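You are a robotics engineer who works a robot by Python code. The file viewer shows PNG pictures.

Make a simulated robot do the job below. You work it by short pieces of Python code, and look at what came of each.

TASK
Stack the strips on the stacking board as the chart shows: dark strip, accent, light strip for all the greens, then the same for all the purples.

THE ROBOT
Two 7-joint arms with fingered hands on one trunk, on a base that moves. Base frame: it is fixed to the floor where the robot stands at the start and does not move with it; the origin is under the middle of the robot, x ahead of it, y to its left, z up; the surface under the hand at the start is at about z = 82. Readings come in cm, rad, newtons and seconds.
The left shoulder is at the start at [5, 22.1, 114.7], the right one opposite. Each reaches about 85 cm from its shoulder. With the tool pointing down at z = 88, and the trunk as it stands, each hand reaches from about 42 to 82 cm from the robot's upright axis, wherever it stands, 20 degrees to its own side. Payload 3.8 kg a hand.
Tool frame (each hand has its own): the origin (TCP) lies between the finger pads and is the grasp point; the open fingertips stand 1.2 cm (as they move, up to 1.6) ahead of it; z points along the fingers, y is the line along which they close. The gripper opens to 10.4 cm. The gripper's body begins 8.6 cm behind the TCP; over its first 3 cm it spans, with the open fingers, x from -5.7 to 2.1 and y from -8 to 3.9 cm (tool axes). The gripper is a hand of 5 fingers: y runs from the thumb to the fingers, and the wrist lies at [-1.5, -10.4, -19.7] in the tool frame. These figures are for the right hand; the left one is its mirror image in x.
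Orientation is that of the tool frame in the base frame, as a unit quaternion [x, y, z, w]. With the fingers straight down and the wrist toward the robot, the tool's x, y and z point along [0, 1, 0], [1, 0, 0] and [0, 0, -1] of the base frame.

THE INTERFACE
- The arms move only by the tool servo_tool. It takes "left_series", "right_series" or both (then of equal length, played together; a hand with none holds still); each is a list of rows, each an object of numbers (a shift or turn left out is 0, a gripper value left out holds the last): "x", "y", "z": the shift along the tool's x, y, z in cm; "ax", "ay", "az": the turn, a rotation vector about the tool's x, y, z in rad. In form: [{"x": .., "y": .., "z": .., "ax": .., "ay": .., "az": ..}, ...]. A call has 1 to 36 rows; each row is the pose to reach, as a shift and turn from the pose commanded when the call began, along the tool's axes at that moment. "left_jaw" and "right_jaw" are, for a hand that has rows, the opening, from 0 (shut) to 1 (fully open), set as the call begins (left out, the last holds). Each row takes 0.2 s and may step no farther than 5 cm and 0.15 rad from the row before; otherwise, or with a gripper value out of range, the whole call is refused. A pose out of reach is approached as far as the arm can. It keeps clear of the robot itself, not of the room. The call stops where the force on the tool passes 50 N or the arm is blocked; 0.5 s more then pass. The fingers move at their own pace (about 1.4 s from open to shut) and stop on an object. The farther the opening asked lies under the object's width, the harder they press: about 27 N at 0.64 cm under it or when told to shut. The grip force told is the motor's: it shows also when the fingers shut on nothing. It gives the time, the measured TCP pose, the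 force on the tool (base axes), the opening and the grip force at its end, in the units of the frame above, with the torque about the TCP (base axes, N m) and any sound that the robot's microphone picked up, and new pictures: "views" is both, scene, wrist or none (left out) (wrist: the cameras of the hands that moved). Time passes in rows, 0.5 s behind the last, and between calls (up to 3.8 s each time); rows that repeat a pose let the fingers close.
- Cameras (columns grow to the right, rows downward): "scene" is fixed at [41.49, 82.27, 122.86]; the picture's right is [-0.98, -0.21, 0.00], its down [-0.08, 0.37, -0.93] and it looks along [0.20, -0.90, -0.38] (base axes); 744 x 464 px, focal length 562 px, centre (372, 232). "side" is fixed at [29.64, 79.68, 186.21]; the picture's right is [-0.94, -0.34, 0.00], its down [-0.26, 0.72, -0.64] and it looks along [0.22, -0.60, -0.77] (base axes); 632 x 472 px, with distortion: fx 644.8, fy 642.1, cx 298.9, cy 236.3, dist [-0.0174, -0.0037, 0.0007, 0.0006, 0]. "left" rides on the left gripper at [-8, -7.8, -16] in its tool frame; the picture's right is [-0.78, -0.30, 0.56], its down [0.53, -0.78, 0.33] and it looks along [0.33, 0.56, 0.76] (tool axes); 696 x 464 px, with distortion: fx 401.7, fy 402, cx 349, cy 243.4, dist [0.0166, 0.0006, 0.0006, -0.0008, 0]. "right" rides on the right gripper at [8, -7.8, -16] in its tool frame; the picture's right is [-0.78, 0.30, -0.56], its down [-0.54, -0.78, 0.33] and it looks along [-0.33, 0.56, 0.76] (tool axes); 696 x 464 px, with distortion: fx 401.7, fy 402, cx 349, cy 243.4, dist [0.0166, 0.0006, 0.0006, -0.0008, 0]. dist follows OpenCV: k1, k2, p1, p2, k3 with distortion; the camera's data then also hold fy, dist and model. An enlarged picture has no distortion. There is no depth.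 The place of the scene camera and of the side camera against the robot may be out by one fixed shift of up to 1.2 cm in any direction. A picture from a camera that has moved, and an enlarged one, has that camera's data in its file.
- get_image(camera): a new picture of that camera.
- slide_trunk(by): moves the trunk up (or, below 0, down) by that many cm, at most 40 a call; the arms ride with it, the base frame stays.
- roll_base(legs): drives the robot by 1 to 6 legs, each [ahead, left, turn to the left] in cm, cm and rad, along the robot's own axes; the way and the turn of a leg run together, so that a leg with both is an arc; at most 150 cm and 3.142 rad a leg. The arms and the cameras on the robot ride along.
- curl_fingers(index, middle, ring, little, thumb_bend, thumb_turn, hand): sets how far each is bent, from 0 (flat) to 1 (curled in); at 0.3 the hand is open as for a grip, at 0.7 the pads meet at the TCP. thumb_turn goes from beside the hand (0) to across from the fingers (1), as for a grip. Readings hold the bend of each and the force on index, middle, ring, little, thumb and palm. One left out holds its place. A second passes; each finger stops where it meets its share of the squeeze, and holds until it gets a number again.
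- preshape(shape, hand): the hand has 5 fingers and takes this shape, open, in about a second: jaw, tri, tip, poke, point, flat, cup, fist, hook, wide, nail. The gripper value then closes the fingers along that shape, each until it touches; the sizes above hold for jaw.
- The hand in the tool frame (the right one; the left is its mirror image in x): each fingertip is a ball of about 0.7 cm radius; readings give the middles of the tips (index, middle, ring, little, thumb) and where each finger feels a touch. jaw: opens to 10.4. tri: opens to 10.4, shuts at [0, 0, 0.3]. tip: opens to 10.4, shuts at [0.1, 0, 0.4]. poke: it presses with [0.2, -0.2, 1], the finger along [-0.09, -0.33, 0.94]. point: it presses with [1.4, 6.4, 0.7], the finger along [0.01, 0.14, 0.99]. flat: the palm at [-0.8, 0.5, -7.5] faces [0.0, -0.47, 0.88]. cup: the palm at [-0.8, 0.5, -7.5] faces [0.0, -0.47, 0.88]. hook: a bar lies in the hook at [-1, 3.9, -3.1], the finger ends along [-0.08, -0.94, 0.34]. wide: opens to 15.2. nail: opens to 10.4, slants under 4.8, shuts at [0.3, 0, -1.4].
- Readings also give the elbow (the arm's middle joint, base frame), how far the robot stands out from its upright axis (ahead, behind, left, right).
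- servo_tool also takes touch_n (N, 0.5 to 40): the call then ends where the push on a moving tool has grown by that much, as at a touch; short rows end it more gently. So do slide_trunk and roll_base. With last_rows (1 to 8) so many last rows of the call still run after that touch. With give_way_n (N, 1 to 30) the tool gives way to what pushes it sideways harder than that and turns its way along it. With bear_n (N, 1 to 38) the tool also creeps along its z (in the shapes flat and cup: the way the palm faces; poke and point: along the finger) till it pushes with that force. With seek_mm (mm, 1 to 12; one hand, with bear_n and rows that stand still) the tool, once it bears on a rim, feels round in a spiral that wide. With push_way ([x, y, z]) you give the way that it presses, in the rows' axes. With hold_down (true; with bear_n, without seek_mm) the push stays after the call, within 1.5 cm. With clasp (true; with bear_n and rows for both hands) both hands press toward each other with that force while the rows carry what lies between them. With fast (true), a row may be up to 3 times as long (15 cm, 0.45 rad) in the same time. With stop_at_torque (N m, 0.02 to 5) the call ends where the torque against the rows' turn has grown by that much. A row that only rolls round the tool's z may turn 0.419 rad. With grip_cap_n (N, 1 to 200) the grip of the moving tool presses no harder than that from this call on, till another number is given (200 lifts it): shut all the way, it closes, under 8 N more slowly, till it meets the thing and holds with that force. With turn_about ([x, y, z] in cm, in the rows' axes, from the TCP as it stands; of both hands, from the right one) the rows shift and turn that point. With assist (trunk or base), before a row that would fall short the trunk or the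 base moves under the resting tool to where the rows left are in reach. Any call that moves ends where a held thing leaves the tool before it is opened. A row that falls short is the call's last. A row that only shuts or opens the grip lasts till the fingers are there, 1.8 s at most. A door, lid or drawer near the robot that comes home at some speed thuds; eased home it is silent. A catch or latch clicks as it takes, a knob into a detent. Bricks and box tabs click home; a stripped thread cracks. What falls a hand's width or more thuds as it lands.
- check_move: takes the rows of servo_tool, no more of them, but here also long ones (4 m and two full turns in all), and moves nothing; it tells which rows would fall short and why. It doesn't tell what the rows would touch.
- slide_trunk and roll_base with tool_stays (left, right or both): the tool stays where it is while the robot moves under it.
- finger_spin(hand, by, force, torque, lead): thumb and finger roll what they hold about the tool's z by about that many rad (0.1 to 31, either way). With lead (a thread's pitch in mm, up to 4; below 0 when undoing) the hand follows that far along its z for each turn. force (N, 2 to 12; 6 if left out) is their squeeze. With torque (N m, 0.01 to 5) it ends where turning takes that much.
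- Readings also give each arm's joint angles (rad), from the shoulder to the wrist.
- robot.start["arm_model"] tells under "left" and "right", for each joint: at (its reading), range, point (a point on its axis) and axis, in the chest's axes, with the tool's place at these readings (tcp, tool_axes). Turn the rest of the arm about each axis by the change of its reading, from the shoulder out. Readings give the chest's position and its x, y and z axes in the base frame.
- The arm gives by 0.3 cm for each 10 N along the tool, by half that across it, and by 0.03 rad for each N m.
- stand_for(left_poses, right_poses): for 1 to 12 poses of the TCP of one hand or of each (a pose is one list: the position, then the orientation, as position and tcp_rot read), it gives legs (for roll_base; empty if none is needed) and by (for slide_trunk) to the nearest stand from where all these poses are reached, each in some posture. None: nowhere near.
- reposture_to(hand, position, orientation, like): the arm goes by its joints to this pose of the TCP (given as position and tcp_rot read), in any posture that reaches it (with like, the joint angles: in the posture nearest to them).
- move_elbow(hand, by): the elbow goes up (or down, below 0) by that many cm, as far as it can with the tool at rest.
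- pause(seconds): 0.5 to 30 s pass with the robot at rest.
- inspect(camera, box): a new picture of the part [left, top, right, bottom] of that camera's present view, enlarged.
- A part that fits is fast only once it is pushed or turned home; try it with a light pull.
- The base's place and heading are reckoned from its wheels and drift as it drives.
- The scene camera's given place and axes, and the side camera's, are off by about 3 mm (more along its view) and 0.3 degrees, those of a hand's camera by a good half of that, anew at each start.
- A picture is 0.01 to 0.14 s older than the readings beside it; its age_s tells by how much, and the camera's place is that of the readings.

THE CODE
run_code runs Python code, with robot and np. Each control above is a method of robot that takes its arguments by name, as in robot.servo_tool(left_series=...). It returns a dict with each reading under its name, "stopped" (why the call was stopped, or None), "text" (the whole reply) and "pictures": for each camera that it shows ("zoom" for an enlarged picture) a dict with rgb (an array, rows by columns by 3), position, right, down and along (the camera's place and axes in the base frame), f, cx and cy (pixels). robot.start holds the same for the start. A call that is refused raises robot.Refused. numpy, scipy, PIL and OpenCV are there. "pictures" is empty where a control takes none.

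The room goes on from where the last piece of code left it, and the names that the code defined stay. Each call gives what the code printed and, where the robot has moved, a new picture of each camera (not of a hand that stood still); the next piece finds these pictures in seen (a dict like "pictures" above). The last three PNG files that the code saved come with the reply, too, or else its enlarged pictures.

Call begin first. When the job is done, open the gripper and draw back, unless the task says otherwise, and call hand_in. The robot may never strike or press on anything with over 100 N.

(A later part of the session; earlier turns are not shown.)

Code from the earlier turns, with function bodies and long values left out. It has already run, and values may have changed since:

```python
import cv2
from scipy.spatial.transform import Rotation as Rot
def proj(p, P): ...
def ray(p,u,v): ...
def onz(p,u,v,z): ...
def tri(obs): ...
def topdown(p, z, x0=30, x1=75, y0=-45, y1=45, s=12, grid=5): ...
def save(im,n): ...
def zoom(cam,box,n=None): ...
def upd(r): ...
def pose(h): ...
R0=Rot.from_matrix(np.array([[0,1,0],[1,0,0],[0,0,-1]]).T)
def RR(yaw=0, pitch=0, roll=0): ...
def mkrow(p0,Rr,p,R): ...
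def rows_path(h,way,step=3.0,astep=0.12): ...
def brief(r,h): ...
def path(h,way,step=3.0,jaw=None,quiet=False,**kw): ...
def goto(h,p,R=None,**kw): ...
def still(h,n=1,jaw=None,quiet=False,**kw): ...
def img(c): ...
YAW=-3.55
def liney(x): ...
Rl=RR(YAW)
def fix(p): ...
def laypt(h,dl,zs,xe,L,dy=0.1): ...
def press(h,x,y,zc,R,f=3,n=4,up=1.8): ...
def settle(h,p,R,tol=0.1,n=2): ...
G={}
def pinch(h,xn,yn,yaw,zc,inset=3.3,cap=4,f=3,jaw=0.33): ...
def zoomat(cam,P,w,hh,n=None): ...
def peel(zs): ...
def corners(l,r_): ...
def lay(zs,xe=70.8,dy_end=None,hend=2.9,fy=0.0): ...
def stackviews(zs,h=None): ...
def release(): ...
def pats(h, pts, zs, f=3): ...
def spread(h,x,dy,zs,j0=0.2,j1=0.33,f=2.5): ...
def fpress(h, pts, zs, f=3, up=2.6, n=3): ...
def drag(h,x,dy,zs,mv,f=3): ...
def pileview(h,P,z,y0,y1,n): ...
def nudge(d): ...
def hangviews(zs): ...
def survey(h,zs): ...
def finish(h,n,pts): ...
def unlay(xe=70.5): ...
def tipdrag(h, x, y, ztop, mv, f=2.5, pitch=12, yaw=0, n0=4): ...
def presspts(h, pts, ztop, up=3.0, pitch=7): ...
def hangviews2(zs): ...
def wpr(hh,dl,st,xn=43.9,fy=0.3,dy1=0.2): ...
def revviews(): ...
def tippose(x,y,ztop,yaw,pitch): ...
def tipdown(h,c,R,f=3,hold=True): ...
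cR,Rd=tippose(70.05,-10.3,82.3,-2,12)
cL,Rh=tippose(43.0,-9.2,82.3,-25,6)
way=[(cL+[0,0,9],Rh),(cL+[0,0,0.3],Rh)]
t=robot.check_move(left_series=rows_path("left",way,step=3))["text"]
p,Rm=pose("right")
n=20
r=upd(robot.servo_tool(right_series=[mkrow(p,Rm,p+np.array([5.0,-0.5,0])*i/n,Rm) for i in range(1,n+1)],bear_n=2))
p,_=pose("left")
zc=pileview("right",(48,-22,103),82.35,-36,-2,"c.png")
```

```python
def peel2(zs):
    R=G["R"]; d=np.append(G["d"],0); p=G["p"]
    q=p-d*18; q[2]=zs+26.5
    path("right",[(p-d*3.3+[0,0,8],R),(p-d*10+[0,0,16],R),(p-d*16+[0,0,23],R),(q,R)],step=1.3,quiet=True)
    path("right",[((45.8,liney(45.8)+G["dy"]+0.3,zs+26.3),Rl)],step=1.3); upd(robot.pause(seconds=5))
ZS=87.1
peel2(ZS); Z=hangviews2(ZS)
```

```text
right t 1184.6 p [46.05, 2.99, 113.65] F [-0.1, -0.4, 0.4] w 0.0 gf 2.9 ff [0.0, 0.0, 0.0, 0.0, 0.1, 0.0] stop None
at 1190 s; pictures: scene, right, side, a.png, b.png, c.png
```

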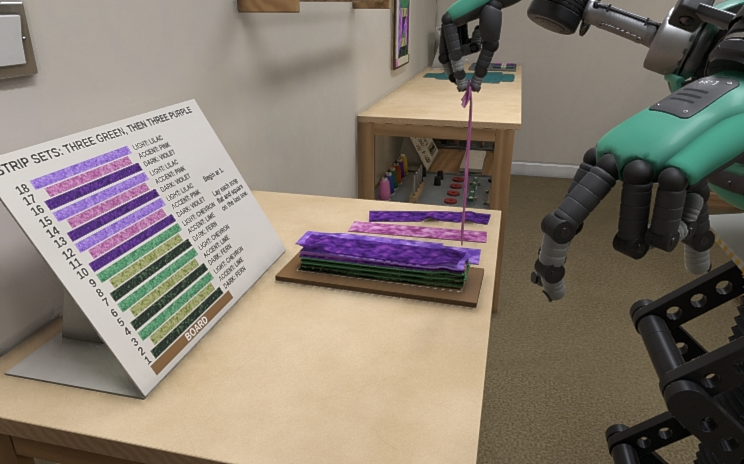

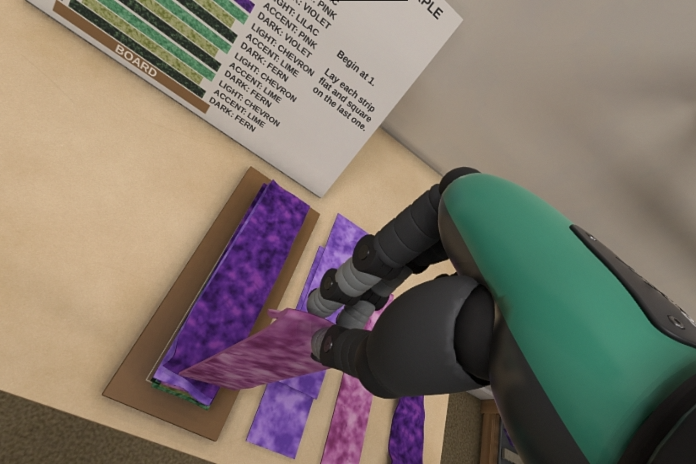

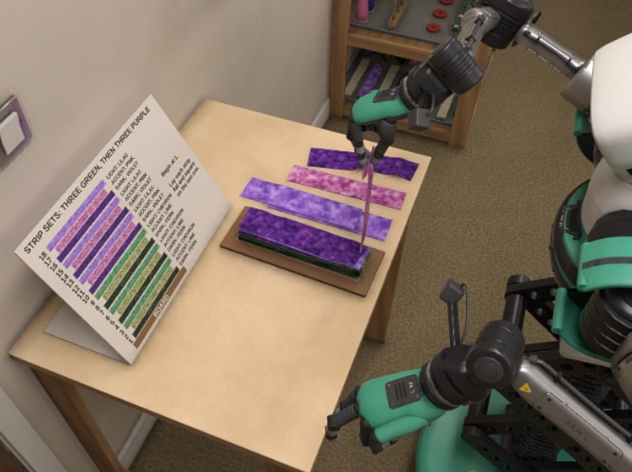

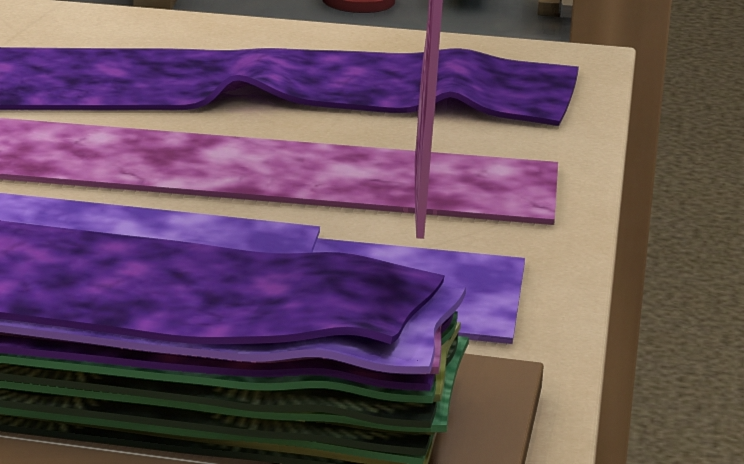

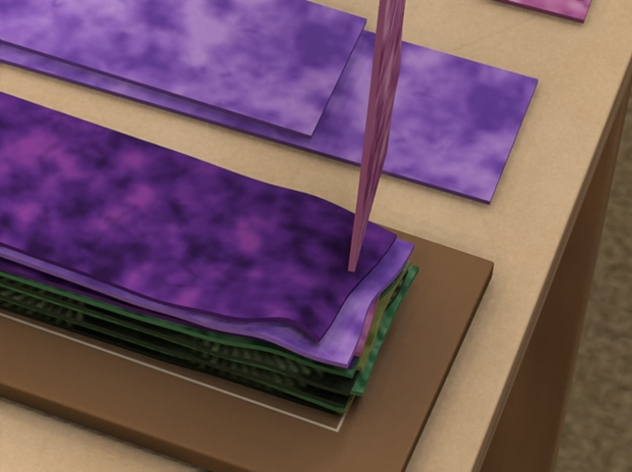

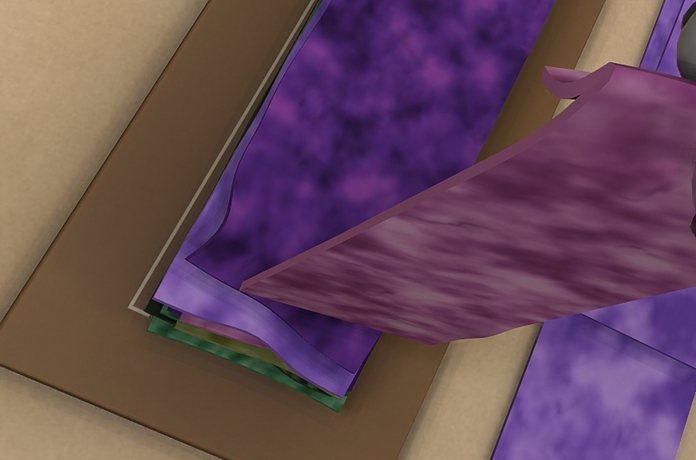

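```python
corners([(420,238),(352,271),(240,291)],[None,(379,178),(434,344)])
def layrev(zs,xn=44.2,fy=0.35,dy1=0.25,hend=3.4):
    off=G["off"]; L=G["L"]=-off[2]-0.8; G["zs"]=zs; dyaw=YAW-G["tw"]
    def w(hh,dl,st):
        s=np.clip((L-hh)/(L-hend),0,1)
        x=xn+(L-hh+dl); y=liney(x)+(-off[1]+fy)*(1-s)+(dy1+G["dy"])*s
        return (np.array([x-off[0]*(1-s),y,zs+hh+0.8]),RR(YAW+dyaw*(1-0.5*s)),st)
    goto("right",*w(L+1.5,0.7,1)[:2],step=0.5,quiet=True); upd(robot.pause(seconds=2))
    path("right",[w(L-0.3,-0.9,0.5),w(L-0.6,1.0,0.4),w(L-1.3,2.0,0.5),w(L-3,2.3,0.6),w(15,2.4,0.8)],quiet=True)
    path("right",[w(10,2.2,1.0),w(6,1.8,1.0),w(4.3,1.5,1.0),w(hend,1.3,0.7)])
def revviews(z):
    Z={}
    Z["a"]=fix(zoomat("scene",(57,2,87),220,130,"a.png")); Z["b"]=fix(zoomat("side",(57,2,87),190,140,"b.png"))
    im=topdown(Z["b"],z,40,76,-10,14,s=22)
    d=np.array([np.cos(np.radians(YAW)),np.sin(np.radians(YAW))]); n=np.array([-d[1],d[0]])
    for a in(-13,13):
        for b in(-3.1,3.1):
            q=np.array([57.6,1.86+0.25])+a*d+b*n
            cv2.drawMarker(im,(int(round((14-q[1])*22)),int(round((76-q[0])*22))),(0,255,255),cv2.MARKER_TILTED_CROSS,7,1)
    save(im,"c.png"); return Z
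layrev(87.35); Z=revviews(87.55)
```

```text
[44.97  4.79 90.14] [array([ 4.6, -3.2]), array([-5. ,  4.6]), array([4.4, 1.6])]
[45.57 -0.85 88.66] [array([-4.5, -1.8]), array([-2.9,  5.9])]
mid-tcp [ -0.52  -1.11 -24.09] yaw 6.0 width 5.87
right t 1206.0 p [65.19, 1.76, 91.74] F [-0.1, 0.2, -0.3] w 0.0 gf 3.3 ff [0.0, 0.0, 0.1, 0.0, 0.0, 0.0] stop None
at 1206 s; pictures: scene, right, side, a.png, b.png, c.png
```

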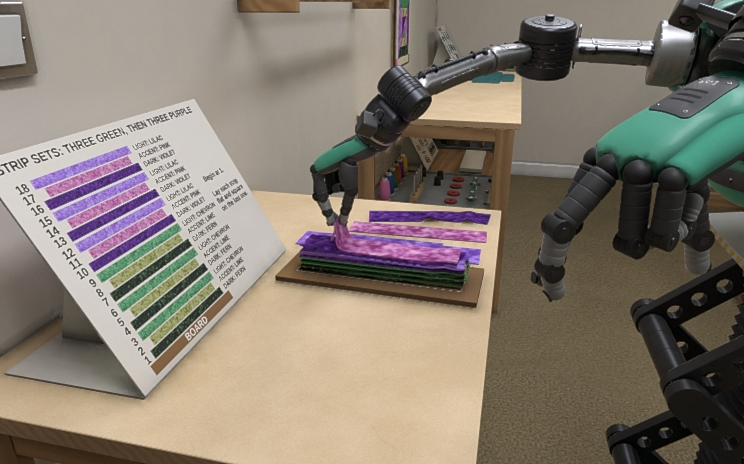

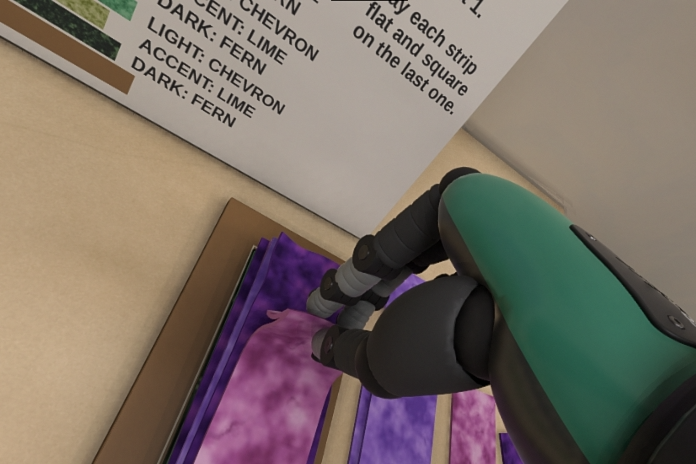

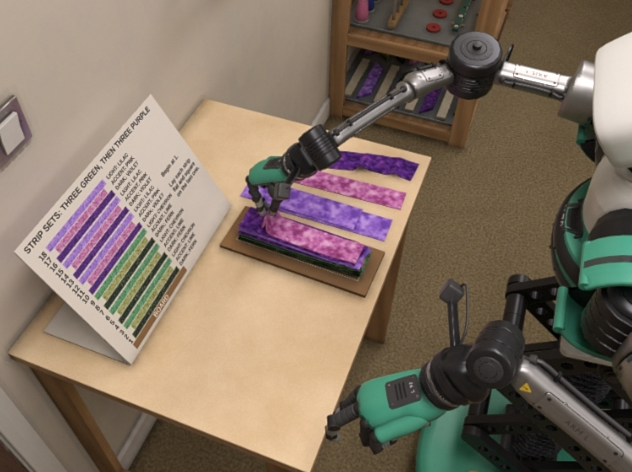

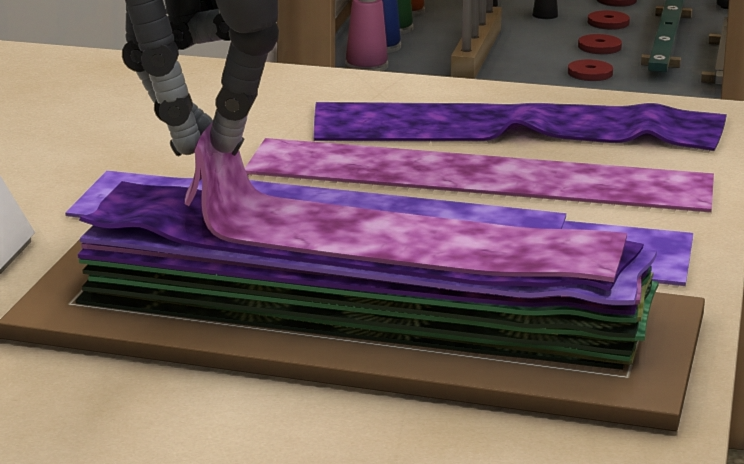

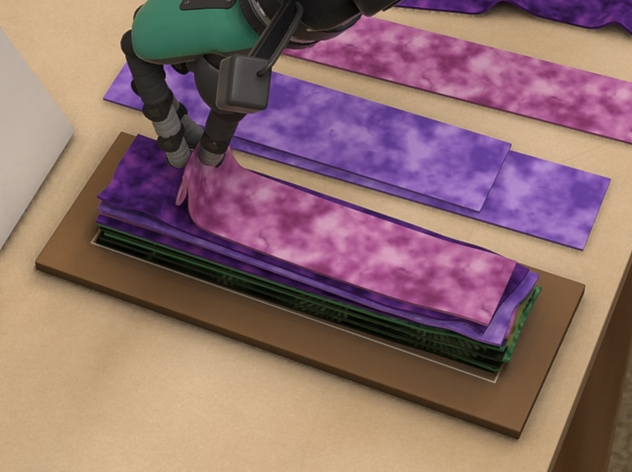

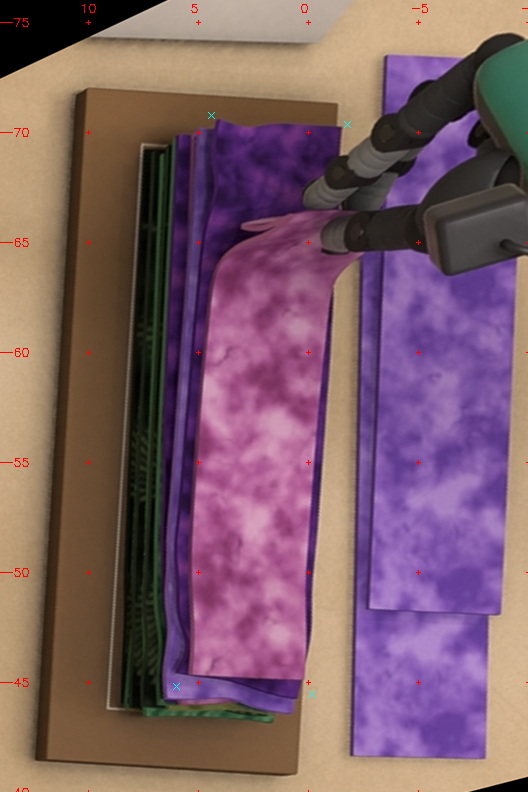

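```python
p,R=pose("right")
goto("right",p+[0.3,0,-0.2],Rot.from_euler("y",-20,degrees=True)*R,step=0.2)
zoomat("scene",(66,2,89),110,70,"d.png")
release(); Z=revviews(87.55)
import shutil; shutil.copy("d.png","b.png")
```

```text
right t 1209.4 p [65.71, 1.8, 91.7] F [0.3, 0.7, 0.6] w 0.0 gf 2.5 ff [0.0, 0.1, 0.0, 0.1, 0.0, 0.1] stop None
right t 1211.5 p [65.67, 1.8, 91.65] F [-0.3, -0.5, 0.2] w 3.41 gf 0.0 ff [0.1, 0.1, 0.0, 0.1, 0.0, 0.0] stop None
at 1213 s; pictures: scene, right, side, a.png, c.png, b.png
```

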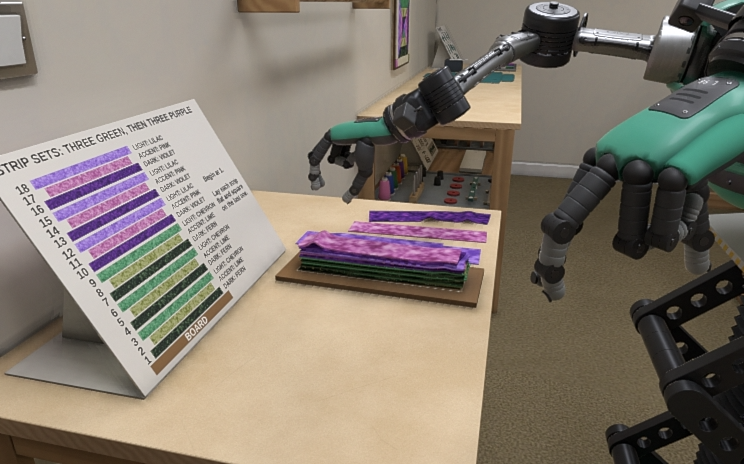

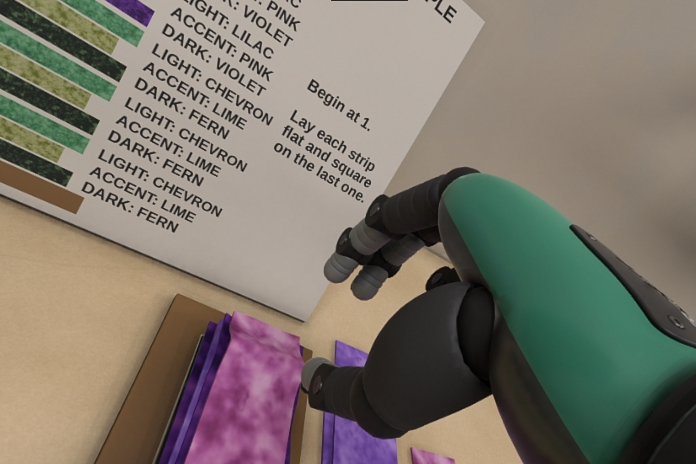

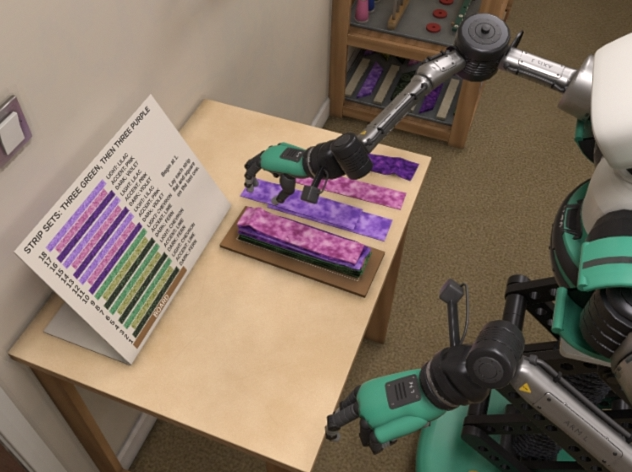

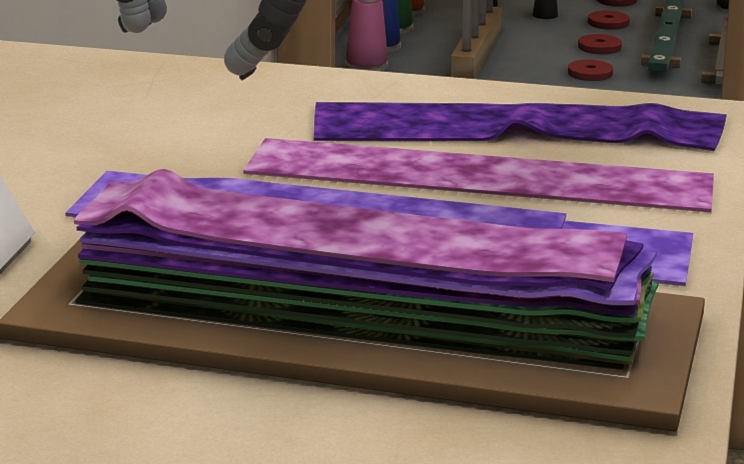

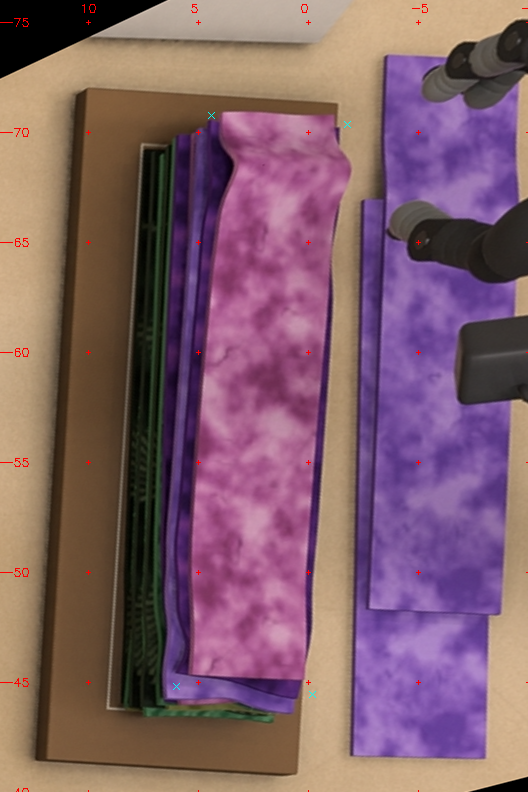

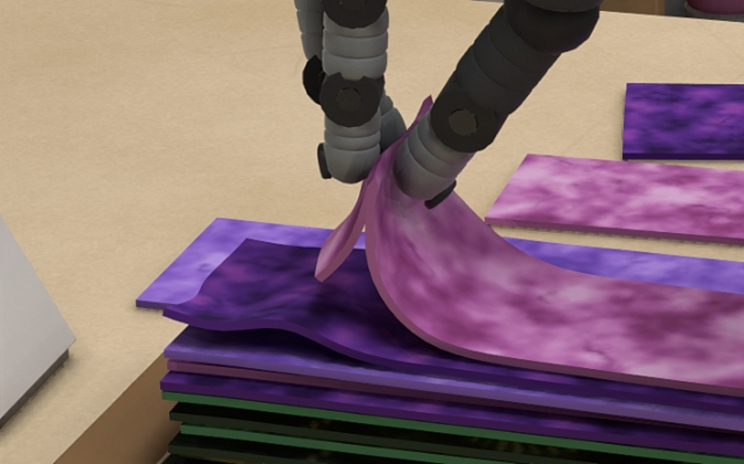

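```python
def finish2(n,pts):
    zc_=83.05+0.232*n; ztop=83.05+0.315*n
    presspts("right",[(x,liney(x)+dy) for x,dy in pts],zc_,up=4.0,pitch=11)
    p,_=pose("right"); goto("right",p+[-3,0,3],None,quiet=True)
    zc=survey("right",ztop)
    zoomat("scene",(67,1.5,ztop-0.8),110,70,"c.png")
finish2(14,[(68.2,0.2),(68.2,1.3),(68.2,-0.9)])
```

```text
right t 1220.0 p [62.76, 1.69, 88.74] F [0.1, -0.7, 1.3] w 9.56 gf 0.2 ff [0.0, 0.0, 0.0, 0.0, 0.0, 0.0] stop None
right t 1224.6 p [62.54, 2.98, 88.69] F [0.7, -0.1, 1.5] w 9.61 gf 0.1 ff [0.0, 0.1, 0.0, 0.0, 0.0, 0.1] stop None
right t 1229.7 p [62.27, 0.64, 88.89] F [1.0, -0.9, 1.7] w 9.51 gf 0.0 ff [0.0, 0.0, 0.0, 0.0, 0.0, 0.0] stop None
at 1235 s; pictures: scene, right, side, b.png, a.png, c.png
```

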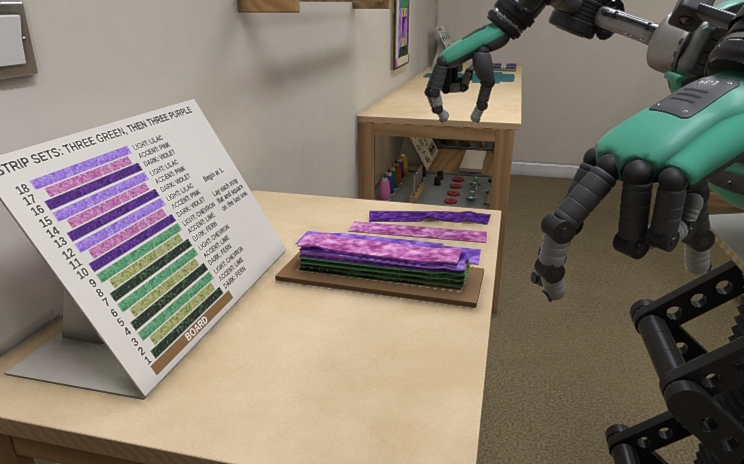

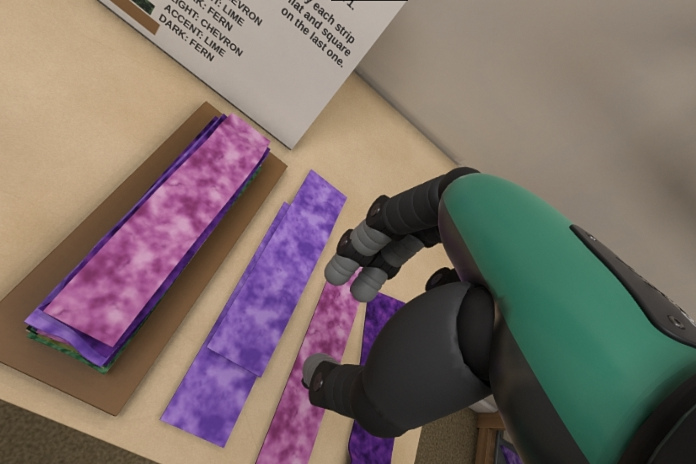

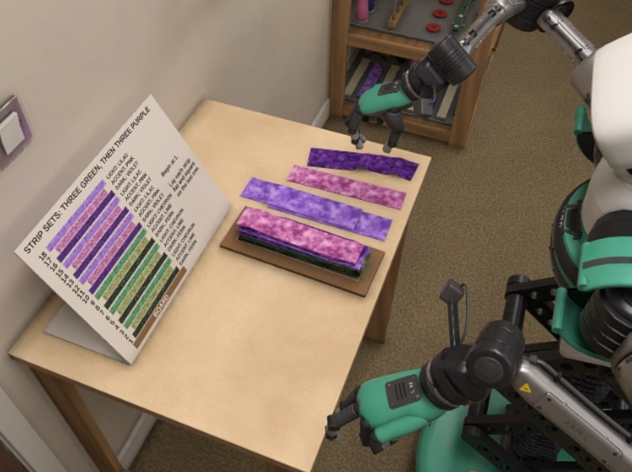

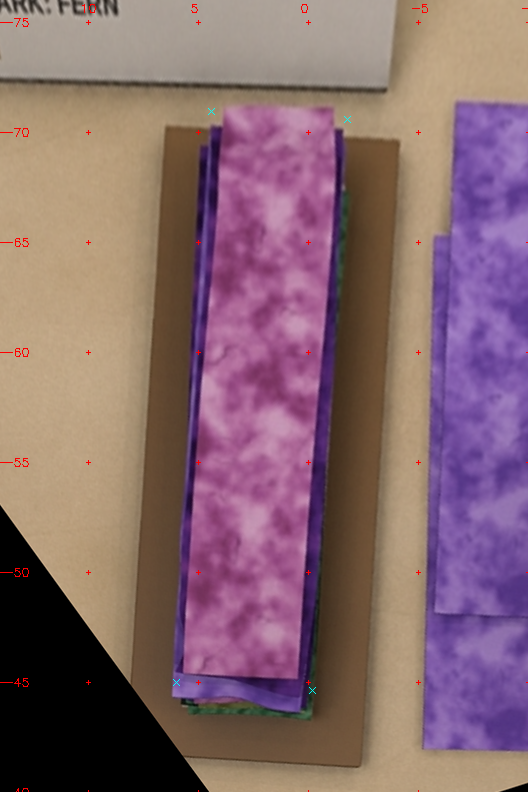

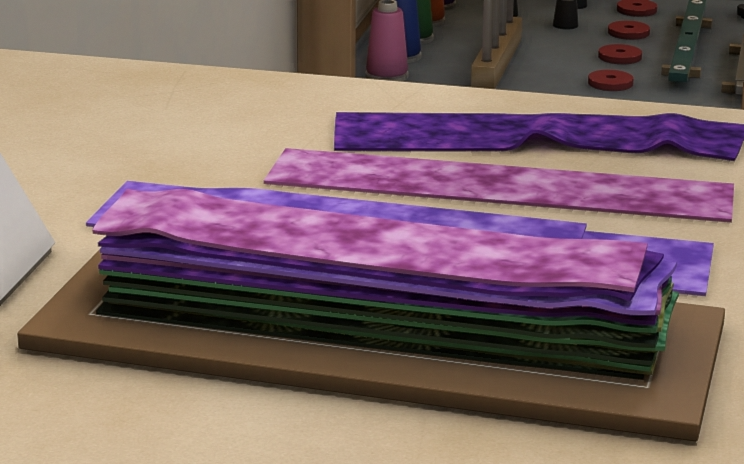

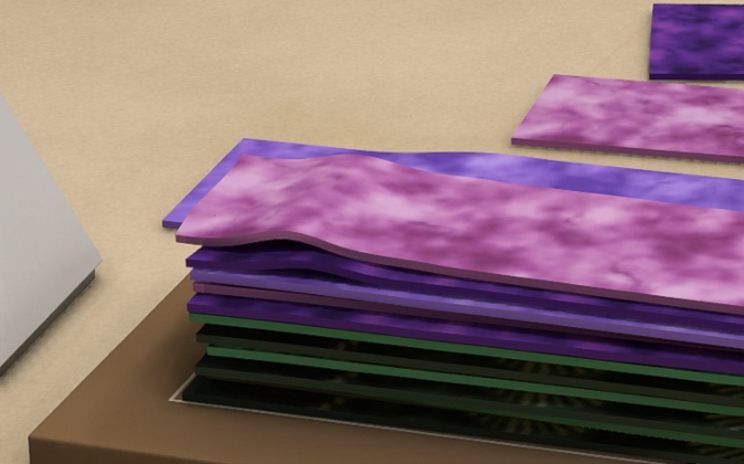

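```python
goto("right",(64,-11.5,98),RR(-2.5),jaw=0.33,quiet=True)
pinch("right",75.7,-10.95,-2.5,83.4,inset=-3.2,cap=3,f=2.5)
zoomat("side",(64,-11,85),190,140,"a.png")
```

```text
right t 1243.8 p [72.42, -10.83, 83.34] F [-0.7, -0.9, 2.0] w 3.43 gf 0.0 ff [0.0, 0.1, 0.1, 0.0, 0.0, 0.0] stop None
right t 1246.4 p [72.29, -10.89, 83.56] F [0.8, 0.3, 2.7] w 0.03 gf 3.3 ff [0.0, 0.1, 0.0, 0.1, 0.0, 0.1] stop None
inset -3.41 dy -0.09 [[0.88, 0.2, 0.38], [-1.0, 0.38, 0.54], [-2.46, -0.63, -6.06], [-3.62, -0.71, -6.68], [-0.14, -1.07, 0.36]]
right t 1248.3 p [72.91, -10.98, 87.3] F [-0.5, 0.1, -1.2] w 0.03 gf 2.7 ff [0.0, 0.0, 0.1, 0.1, 0.0, 0.1] stop None
at 1248 s; pictures: scene, right, side, a.png
```

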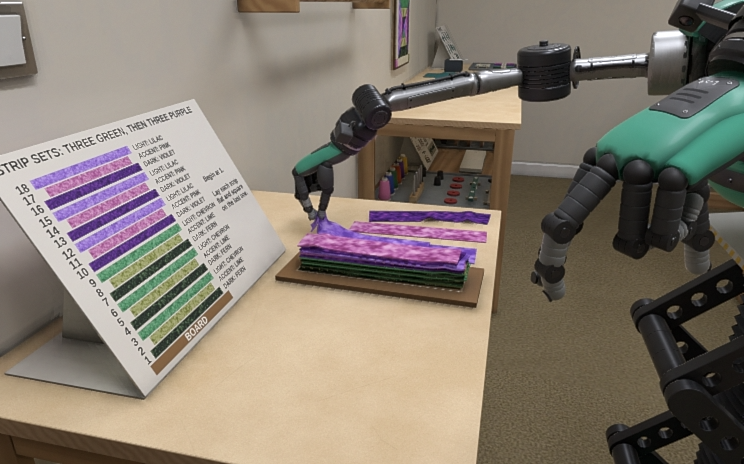

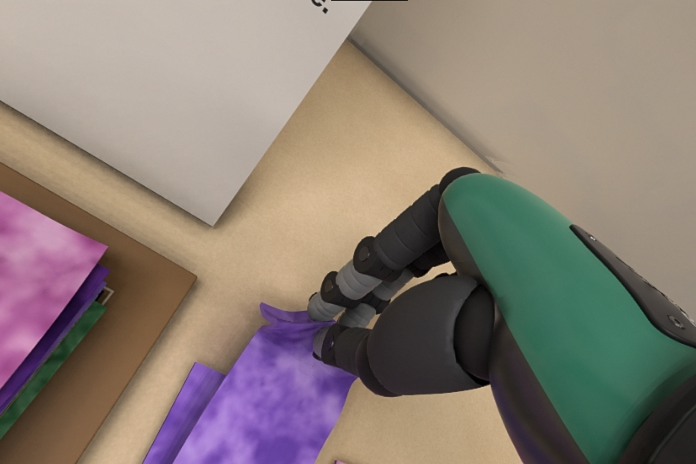

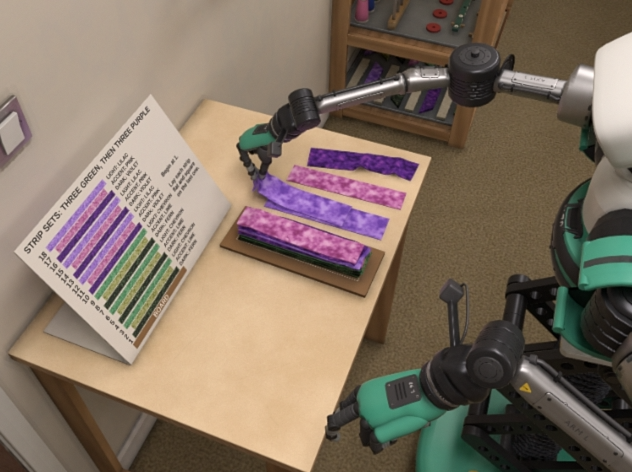

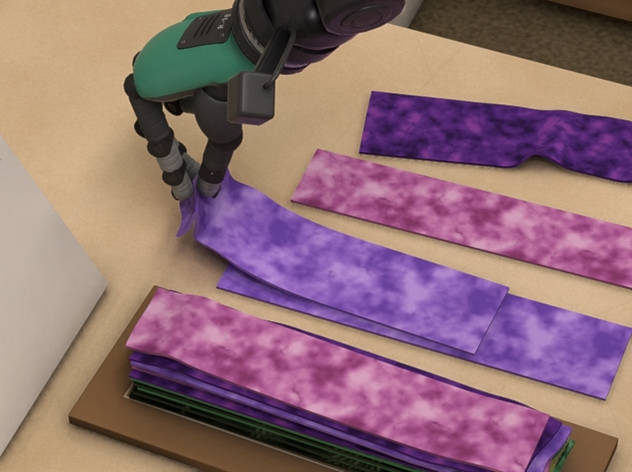

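```python
ZS=87.5
peel2(ZS); Z=hangviews2(ZS)
```

```text
right t 1259.5 p [45.59, 2.95, 113.93] F [0.5, 0.9, -0.7] w 0.03 gf 2.9 ff [0.0, 0.1, 0.0, 0.1, 0.0, 0.0] stop None
at 1265 s; pictures: scene, right, side, a.png, b.png, c.png
```

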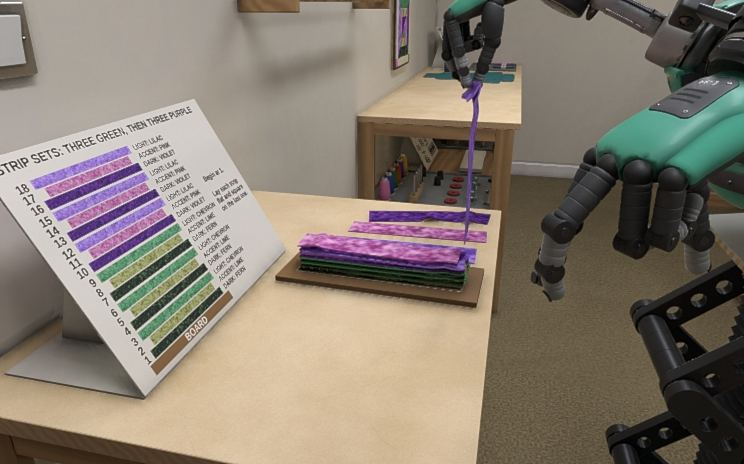

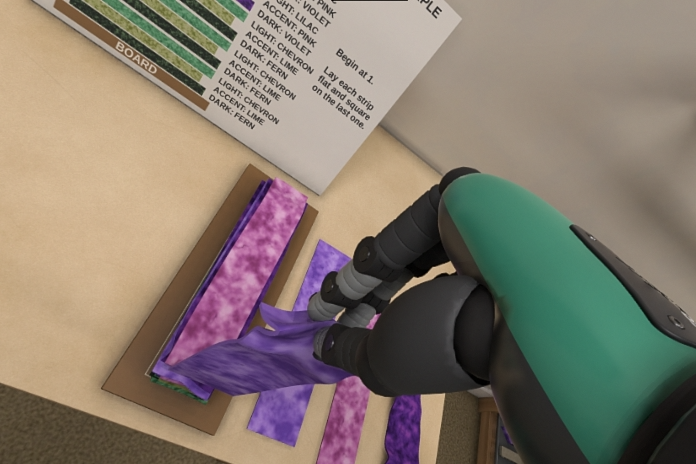

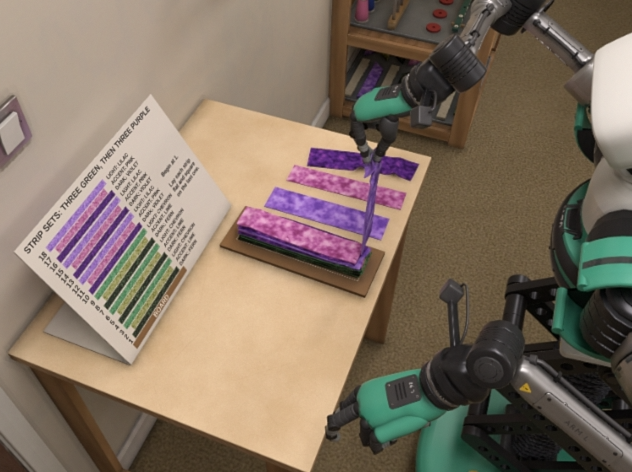

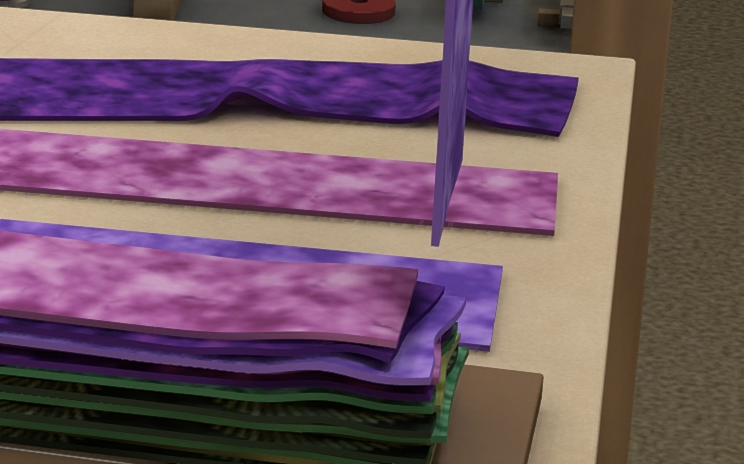

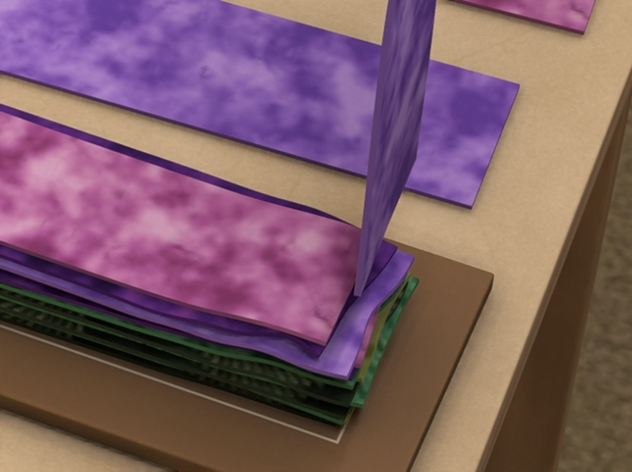

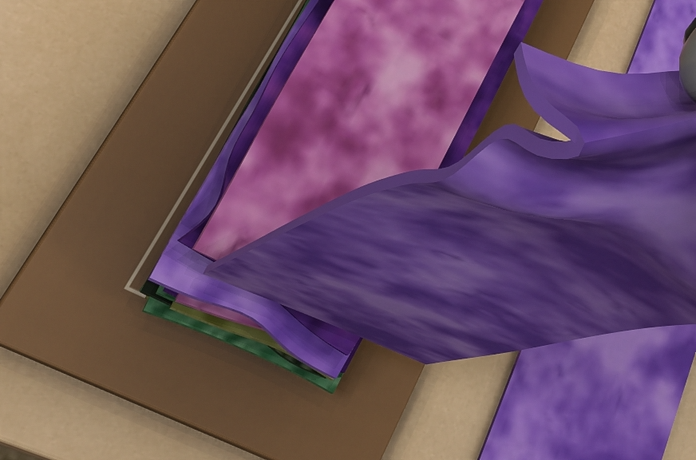

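```python
corners([(436,246),(360,296),(206,272)],[(462,165),(417,157),(426,364)])
print(tri([(Z["a"],400,339),(Z["b"],325,342),(Z["c"],194,248)]))
layrev(87.65,xn=44.1); Z=revviews(87.85)
```

```text
[44.51  5.48 90.53] [array([ 5.2, -2.1]), array([-4.6,  3.2]), array([3.8, 0.8])]
[44.32 -0.92 90.43] [array([-0.1, -3.9]), array([-2.6,  5.8]), array([3.9, 3.4])]
mid-tcp [ -1.19  -0.66 -23.45] yaw -1.7 width 6.4
(array([45.39,  5.65, 87.78]), [array([ 1.9, -2.9]), array([-2.2,  4.1]), array([3.5, 0.9])])
right t 1280.3 p [64.73, 1.63, 91.73] F [0.7, 0.4, -0.3] w 0.03 gf 2.8 ff [0.0, 0.1, 0.0, 0.0, 0.1, 0.0] stop None
at 1281 s; pictures: scene, right, side, a.png, b.png, c.png
```

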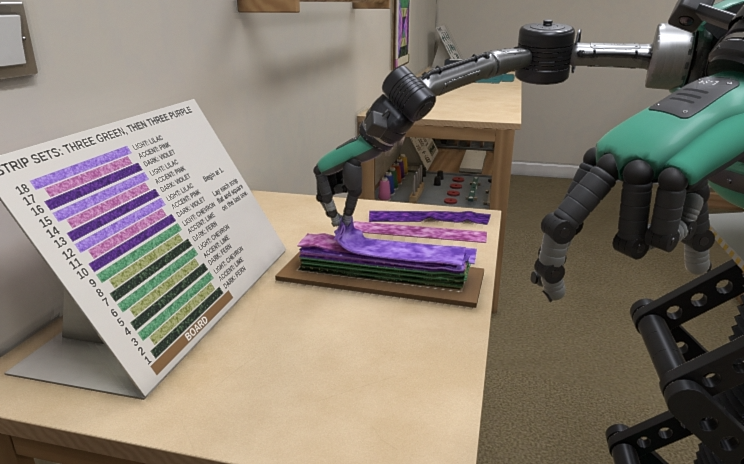

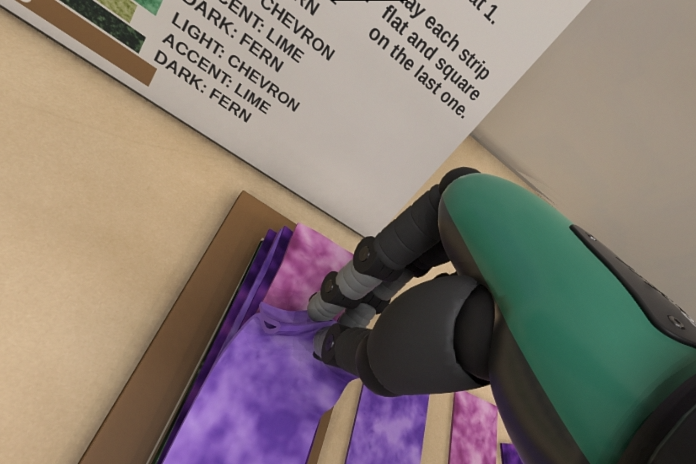

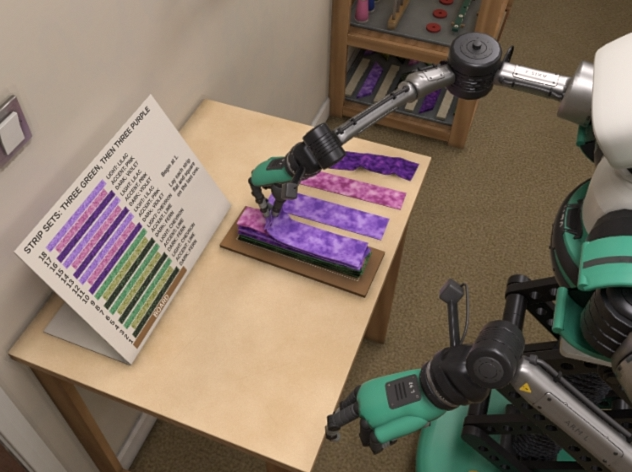

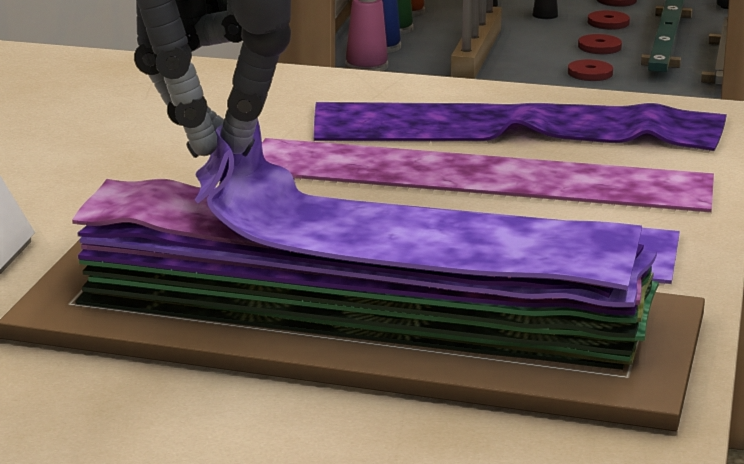

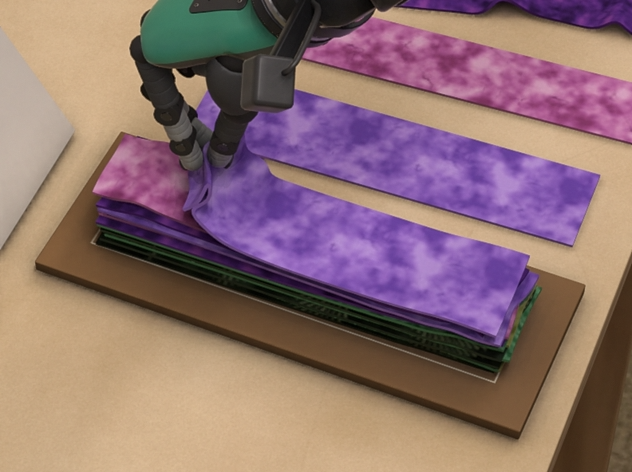

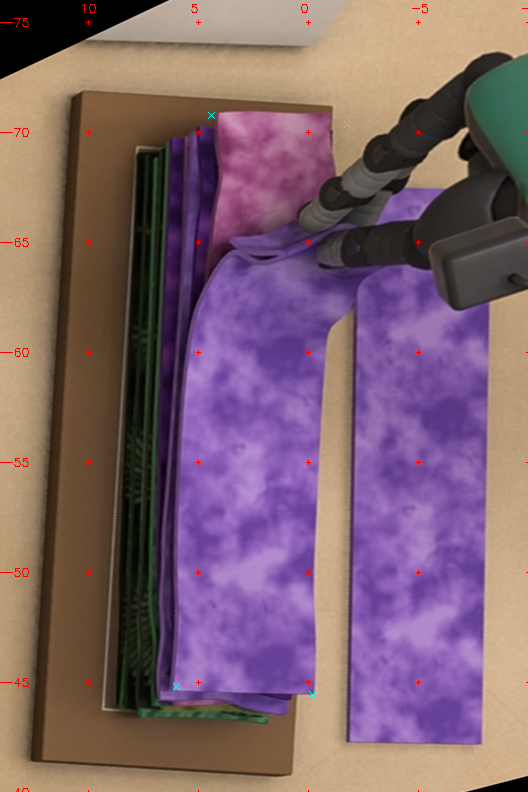

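```python
p,R=pose("right"); print(p,R.as_euler("xyz",degrees=True))
```

```text
[64.73  1.63 91.73] [-179.92   -0.08   85.22]
at 1281 s; pictures: none, as the robot has not moved
```

```python
p,R=pose("right"); goto("right",p+[0.6,0,-0.1],Rot.from_euler("y",-20,degrees=True)*R,step=0.2); release(); Z=revviews(87.85)
```

```text
right t 1283.9 p [65.36, 1.62, 91.62] F [0.6, -0.7, -0.2] w 0.03 gf 2.7 ff [0.0, 0.1, 0.0, 0.1, 0.0, 0.0] stop None
right t 1285.9 p [65.34, 1.63, 91.58] F [0.0, 0.6, 0.6] w 3.61 gf 0.1 ff [0.0, 0.1, 0.0, 0.0, 0.1, 0.0] stop None
at 1287 s; pictures: scene, right, side, a.png, b.png, c.png
```

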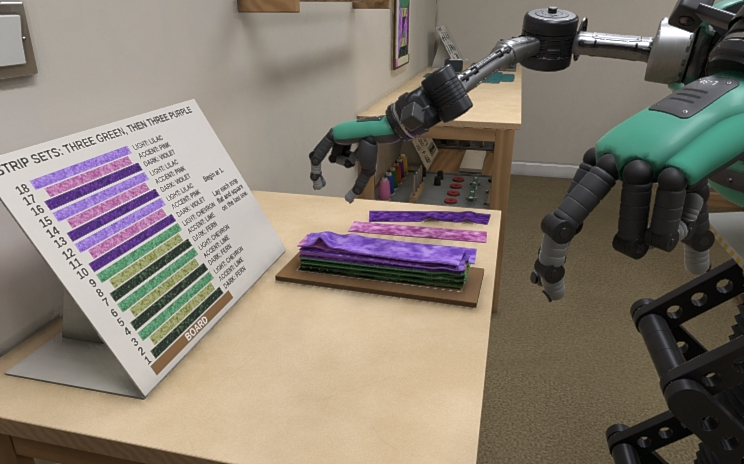

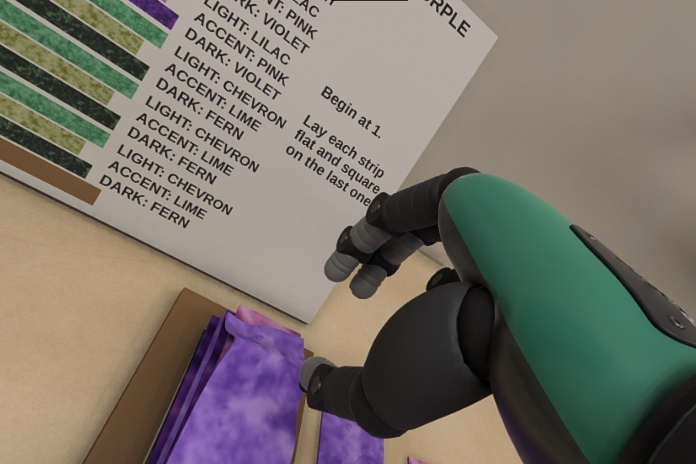

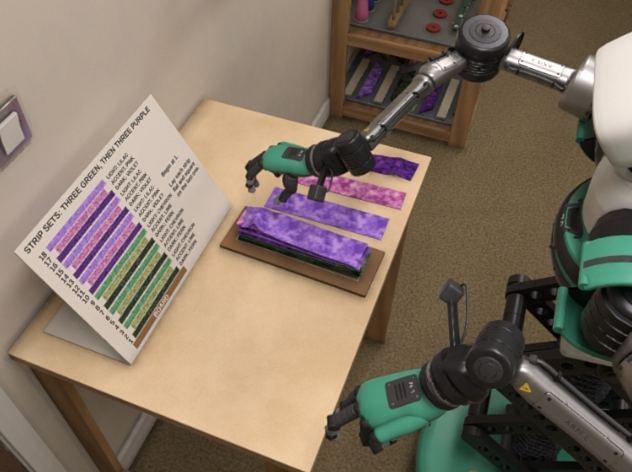

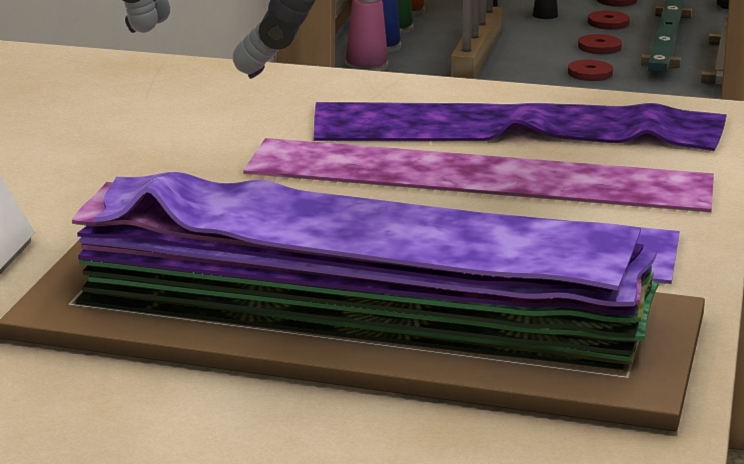

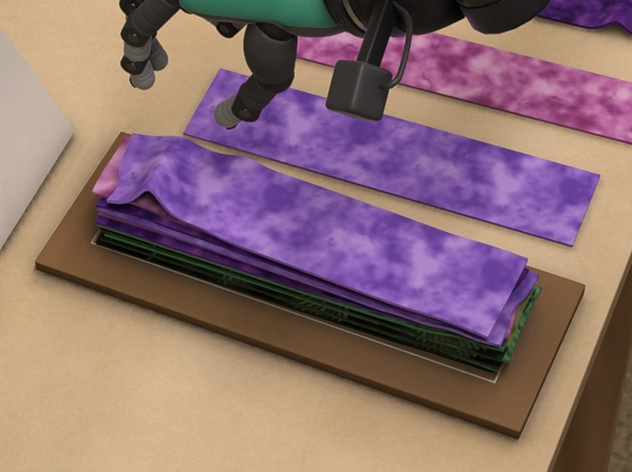

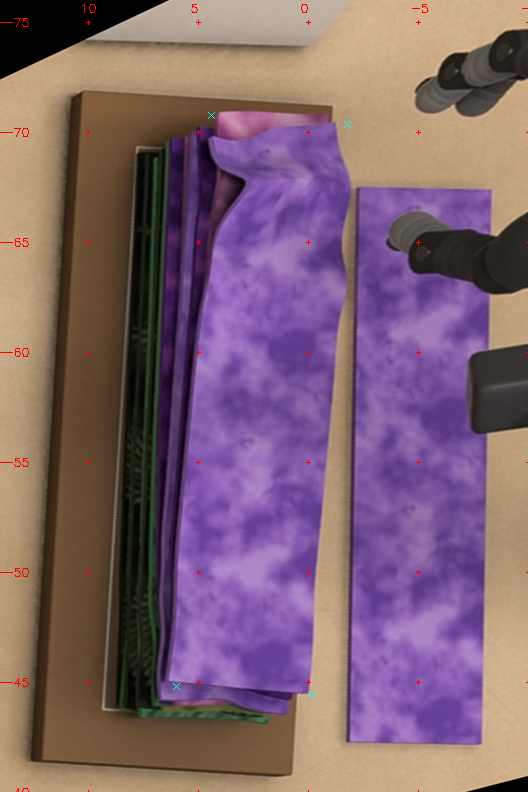

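```python
finish2(15,[(67.6,0.2),(67.6,1.5),(67.6,-1.0),(69.3,0.4)])
```

```text
right t 1294.8 p [61.92, 1.69, 88.86] F [-0.2, -0.4, 2.2] w 10.15 gf 0.1 ff [0.0, 0.0, 0.1, 0.0, 0.0, 0.0] stop None
right t 1300.0 p [61.96, 3.21, 88.91] F [0.4, 0.5, 2.6] w 10.33 gf 0.0 ff [0.1, 0.1, 0.1, 0.1, 0.0, 0.1] stop None
right t 1304.7 p [61.89, 0.67, 88.96] F [-0.2, 0.4, 2.6] w 10.37 gf 0.0 ff [0.1, 0.0, 0.0, 0.0, 0.1, 0.0] stop None
right t 1309.4 p [63.84, 1.86, 88.79] F [0.3, 0.0, 0.6] w 10.37 gf 0.1 ff [0.0, 0.0, 0.0, 0.0, 0.0, 0.0] stop None
at 1315 s; pictures: scene, right, side, b.png, a.png, c.png
```

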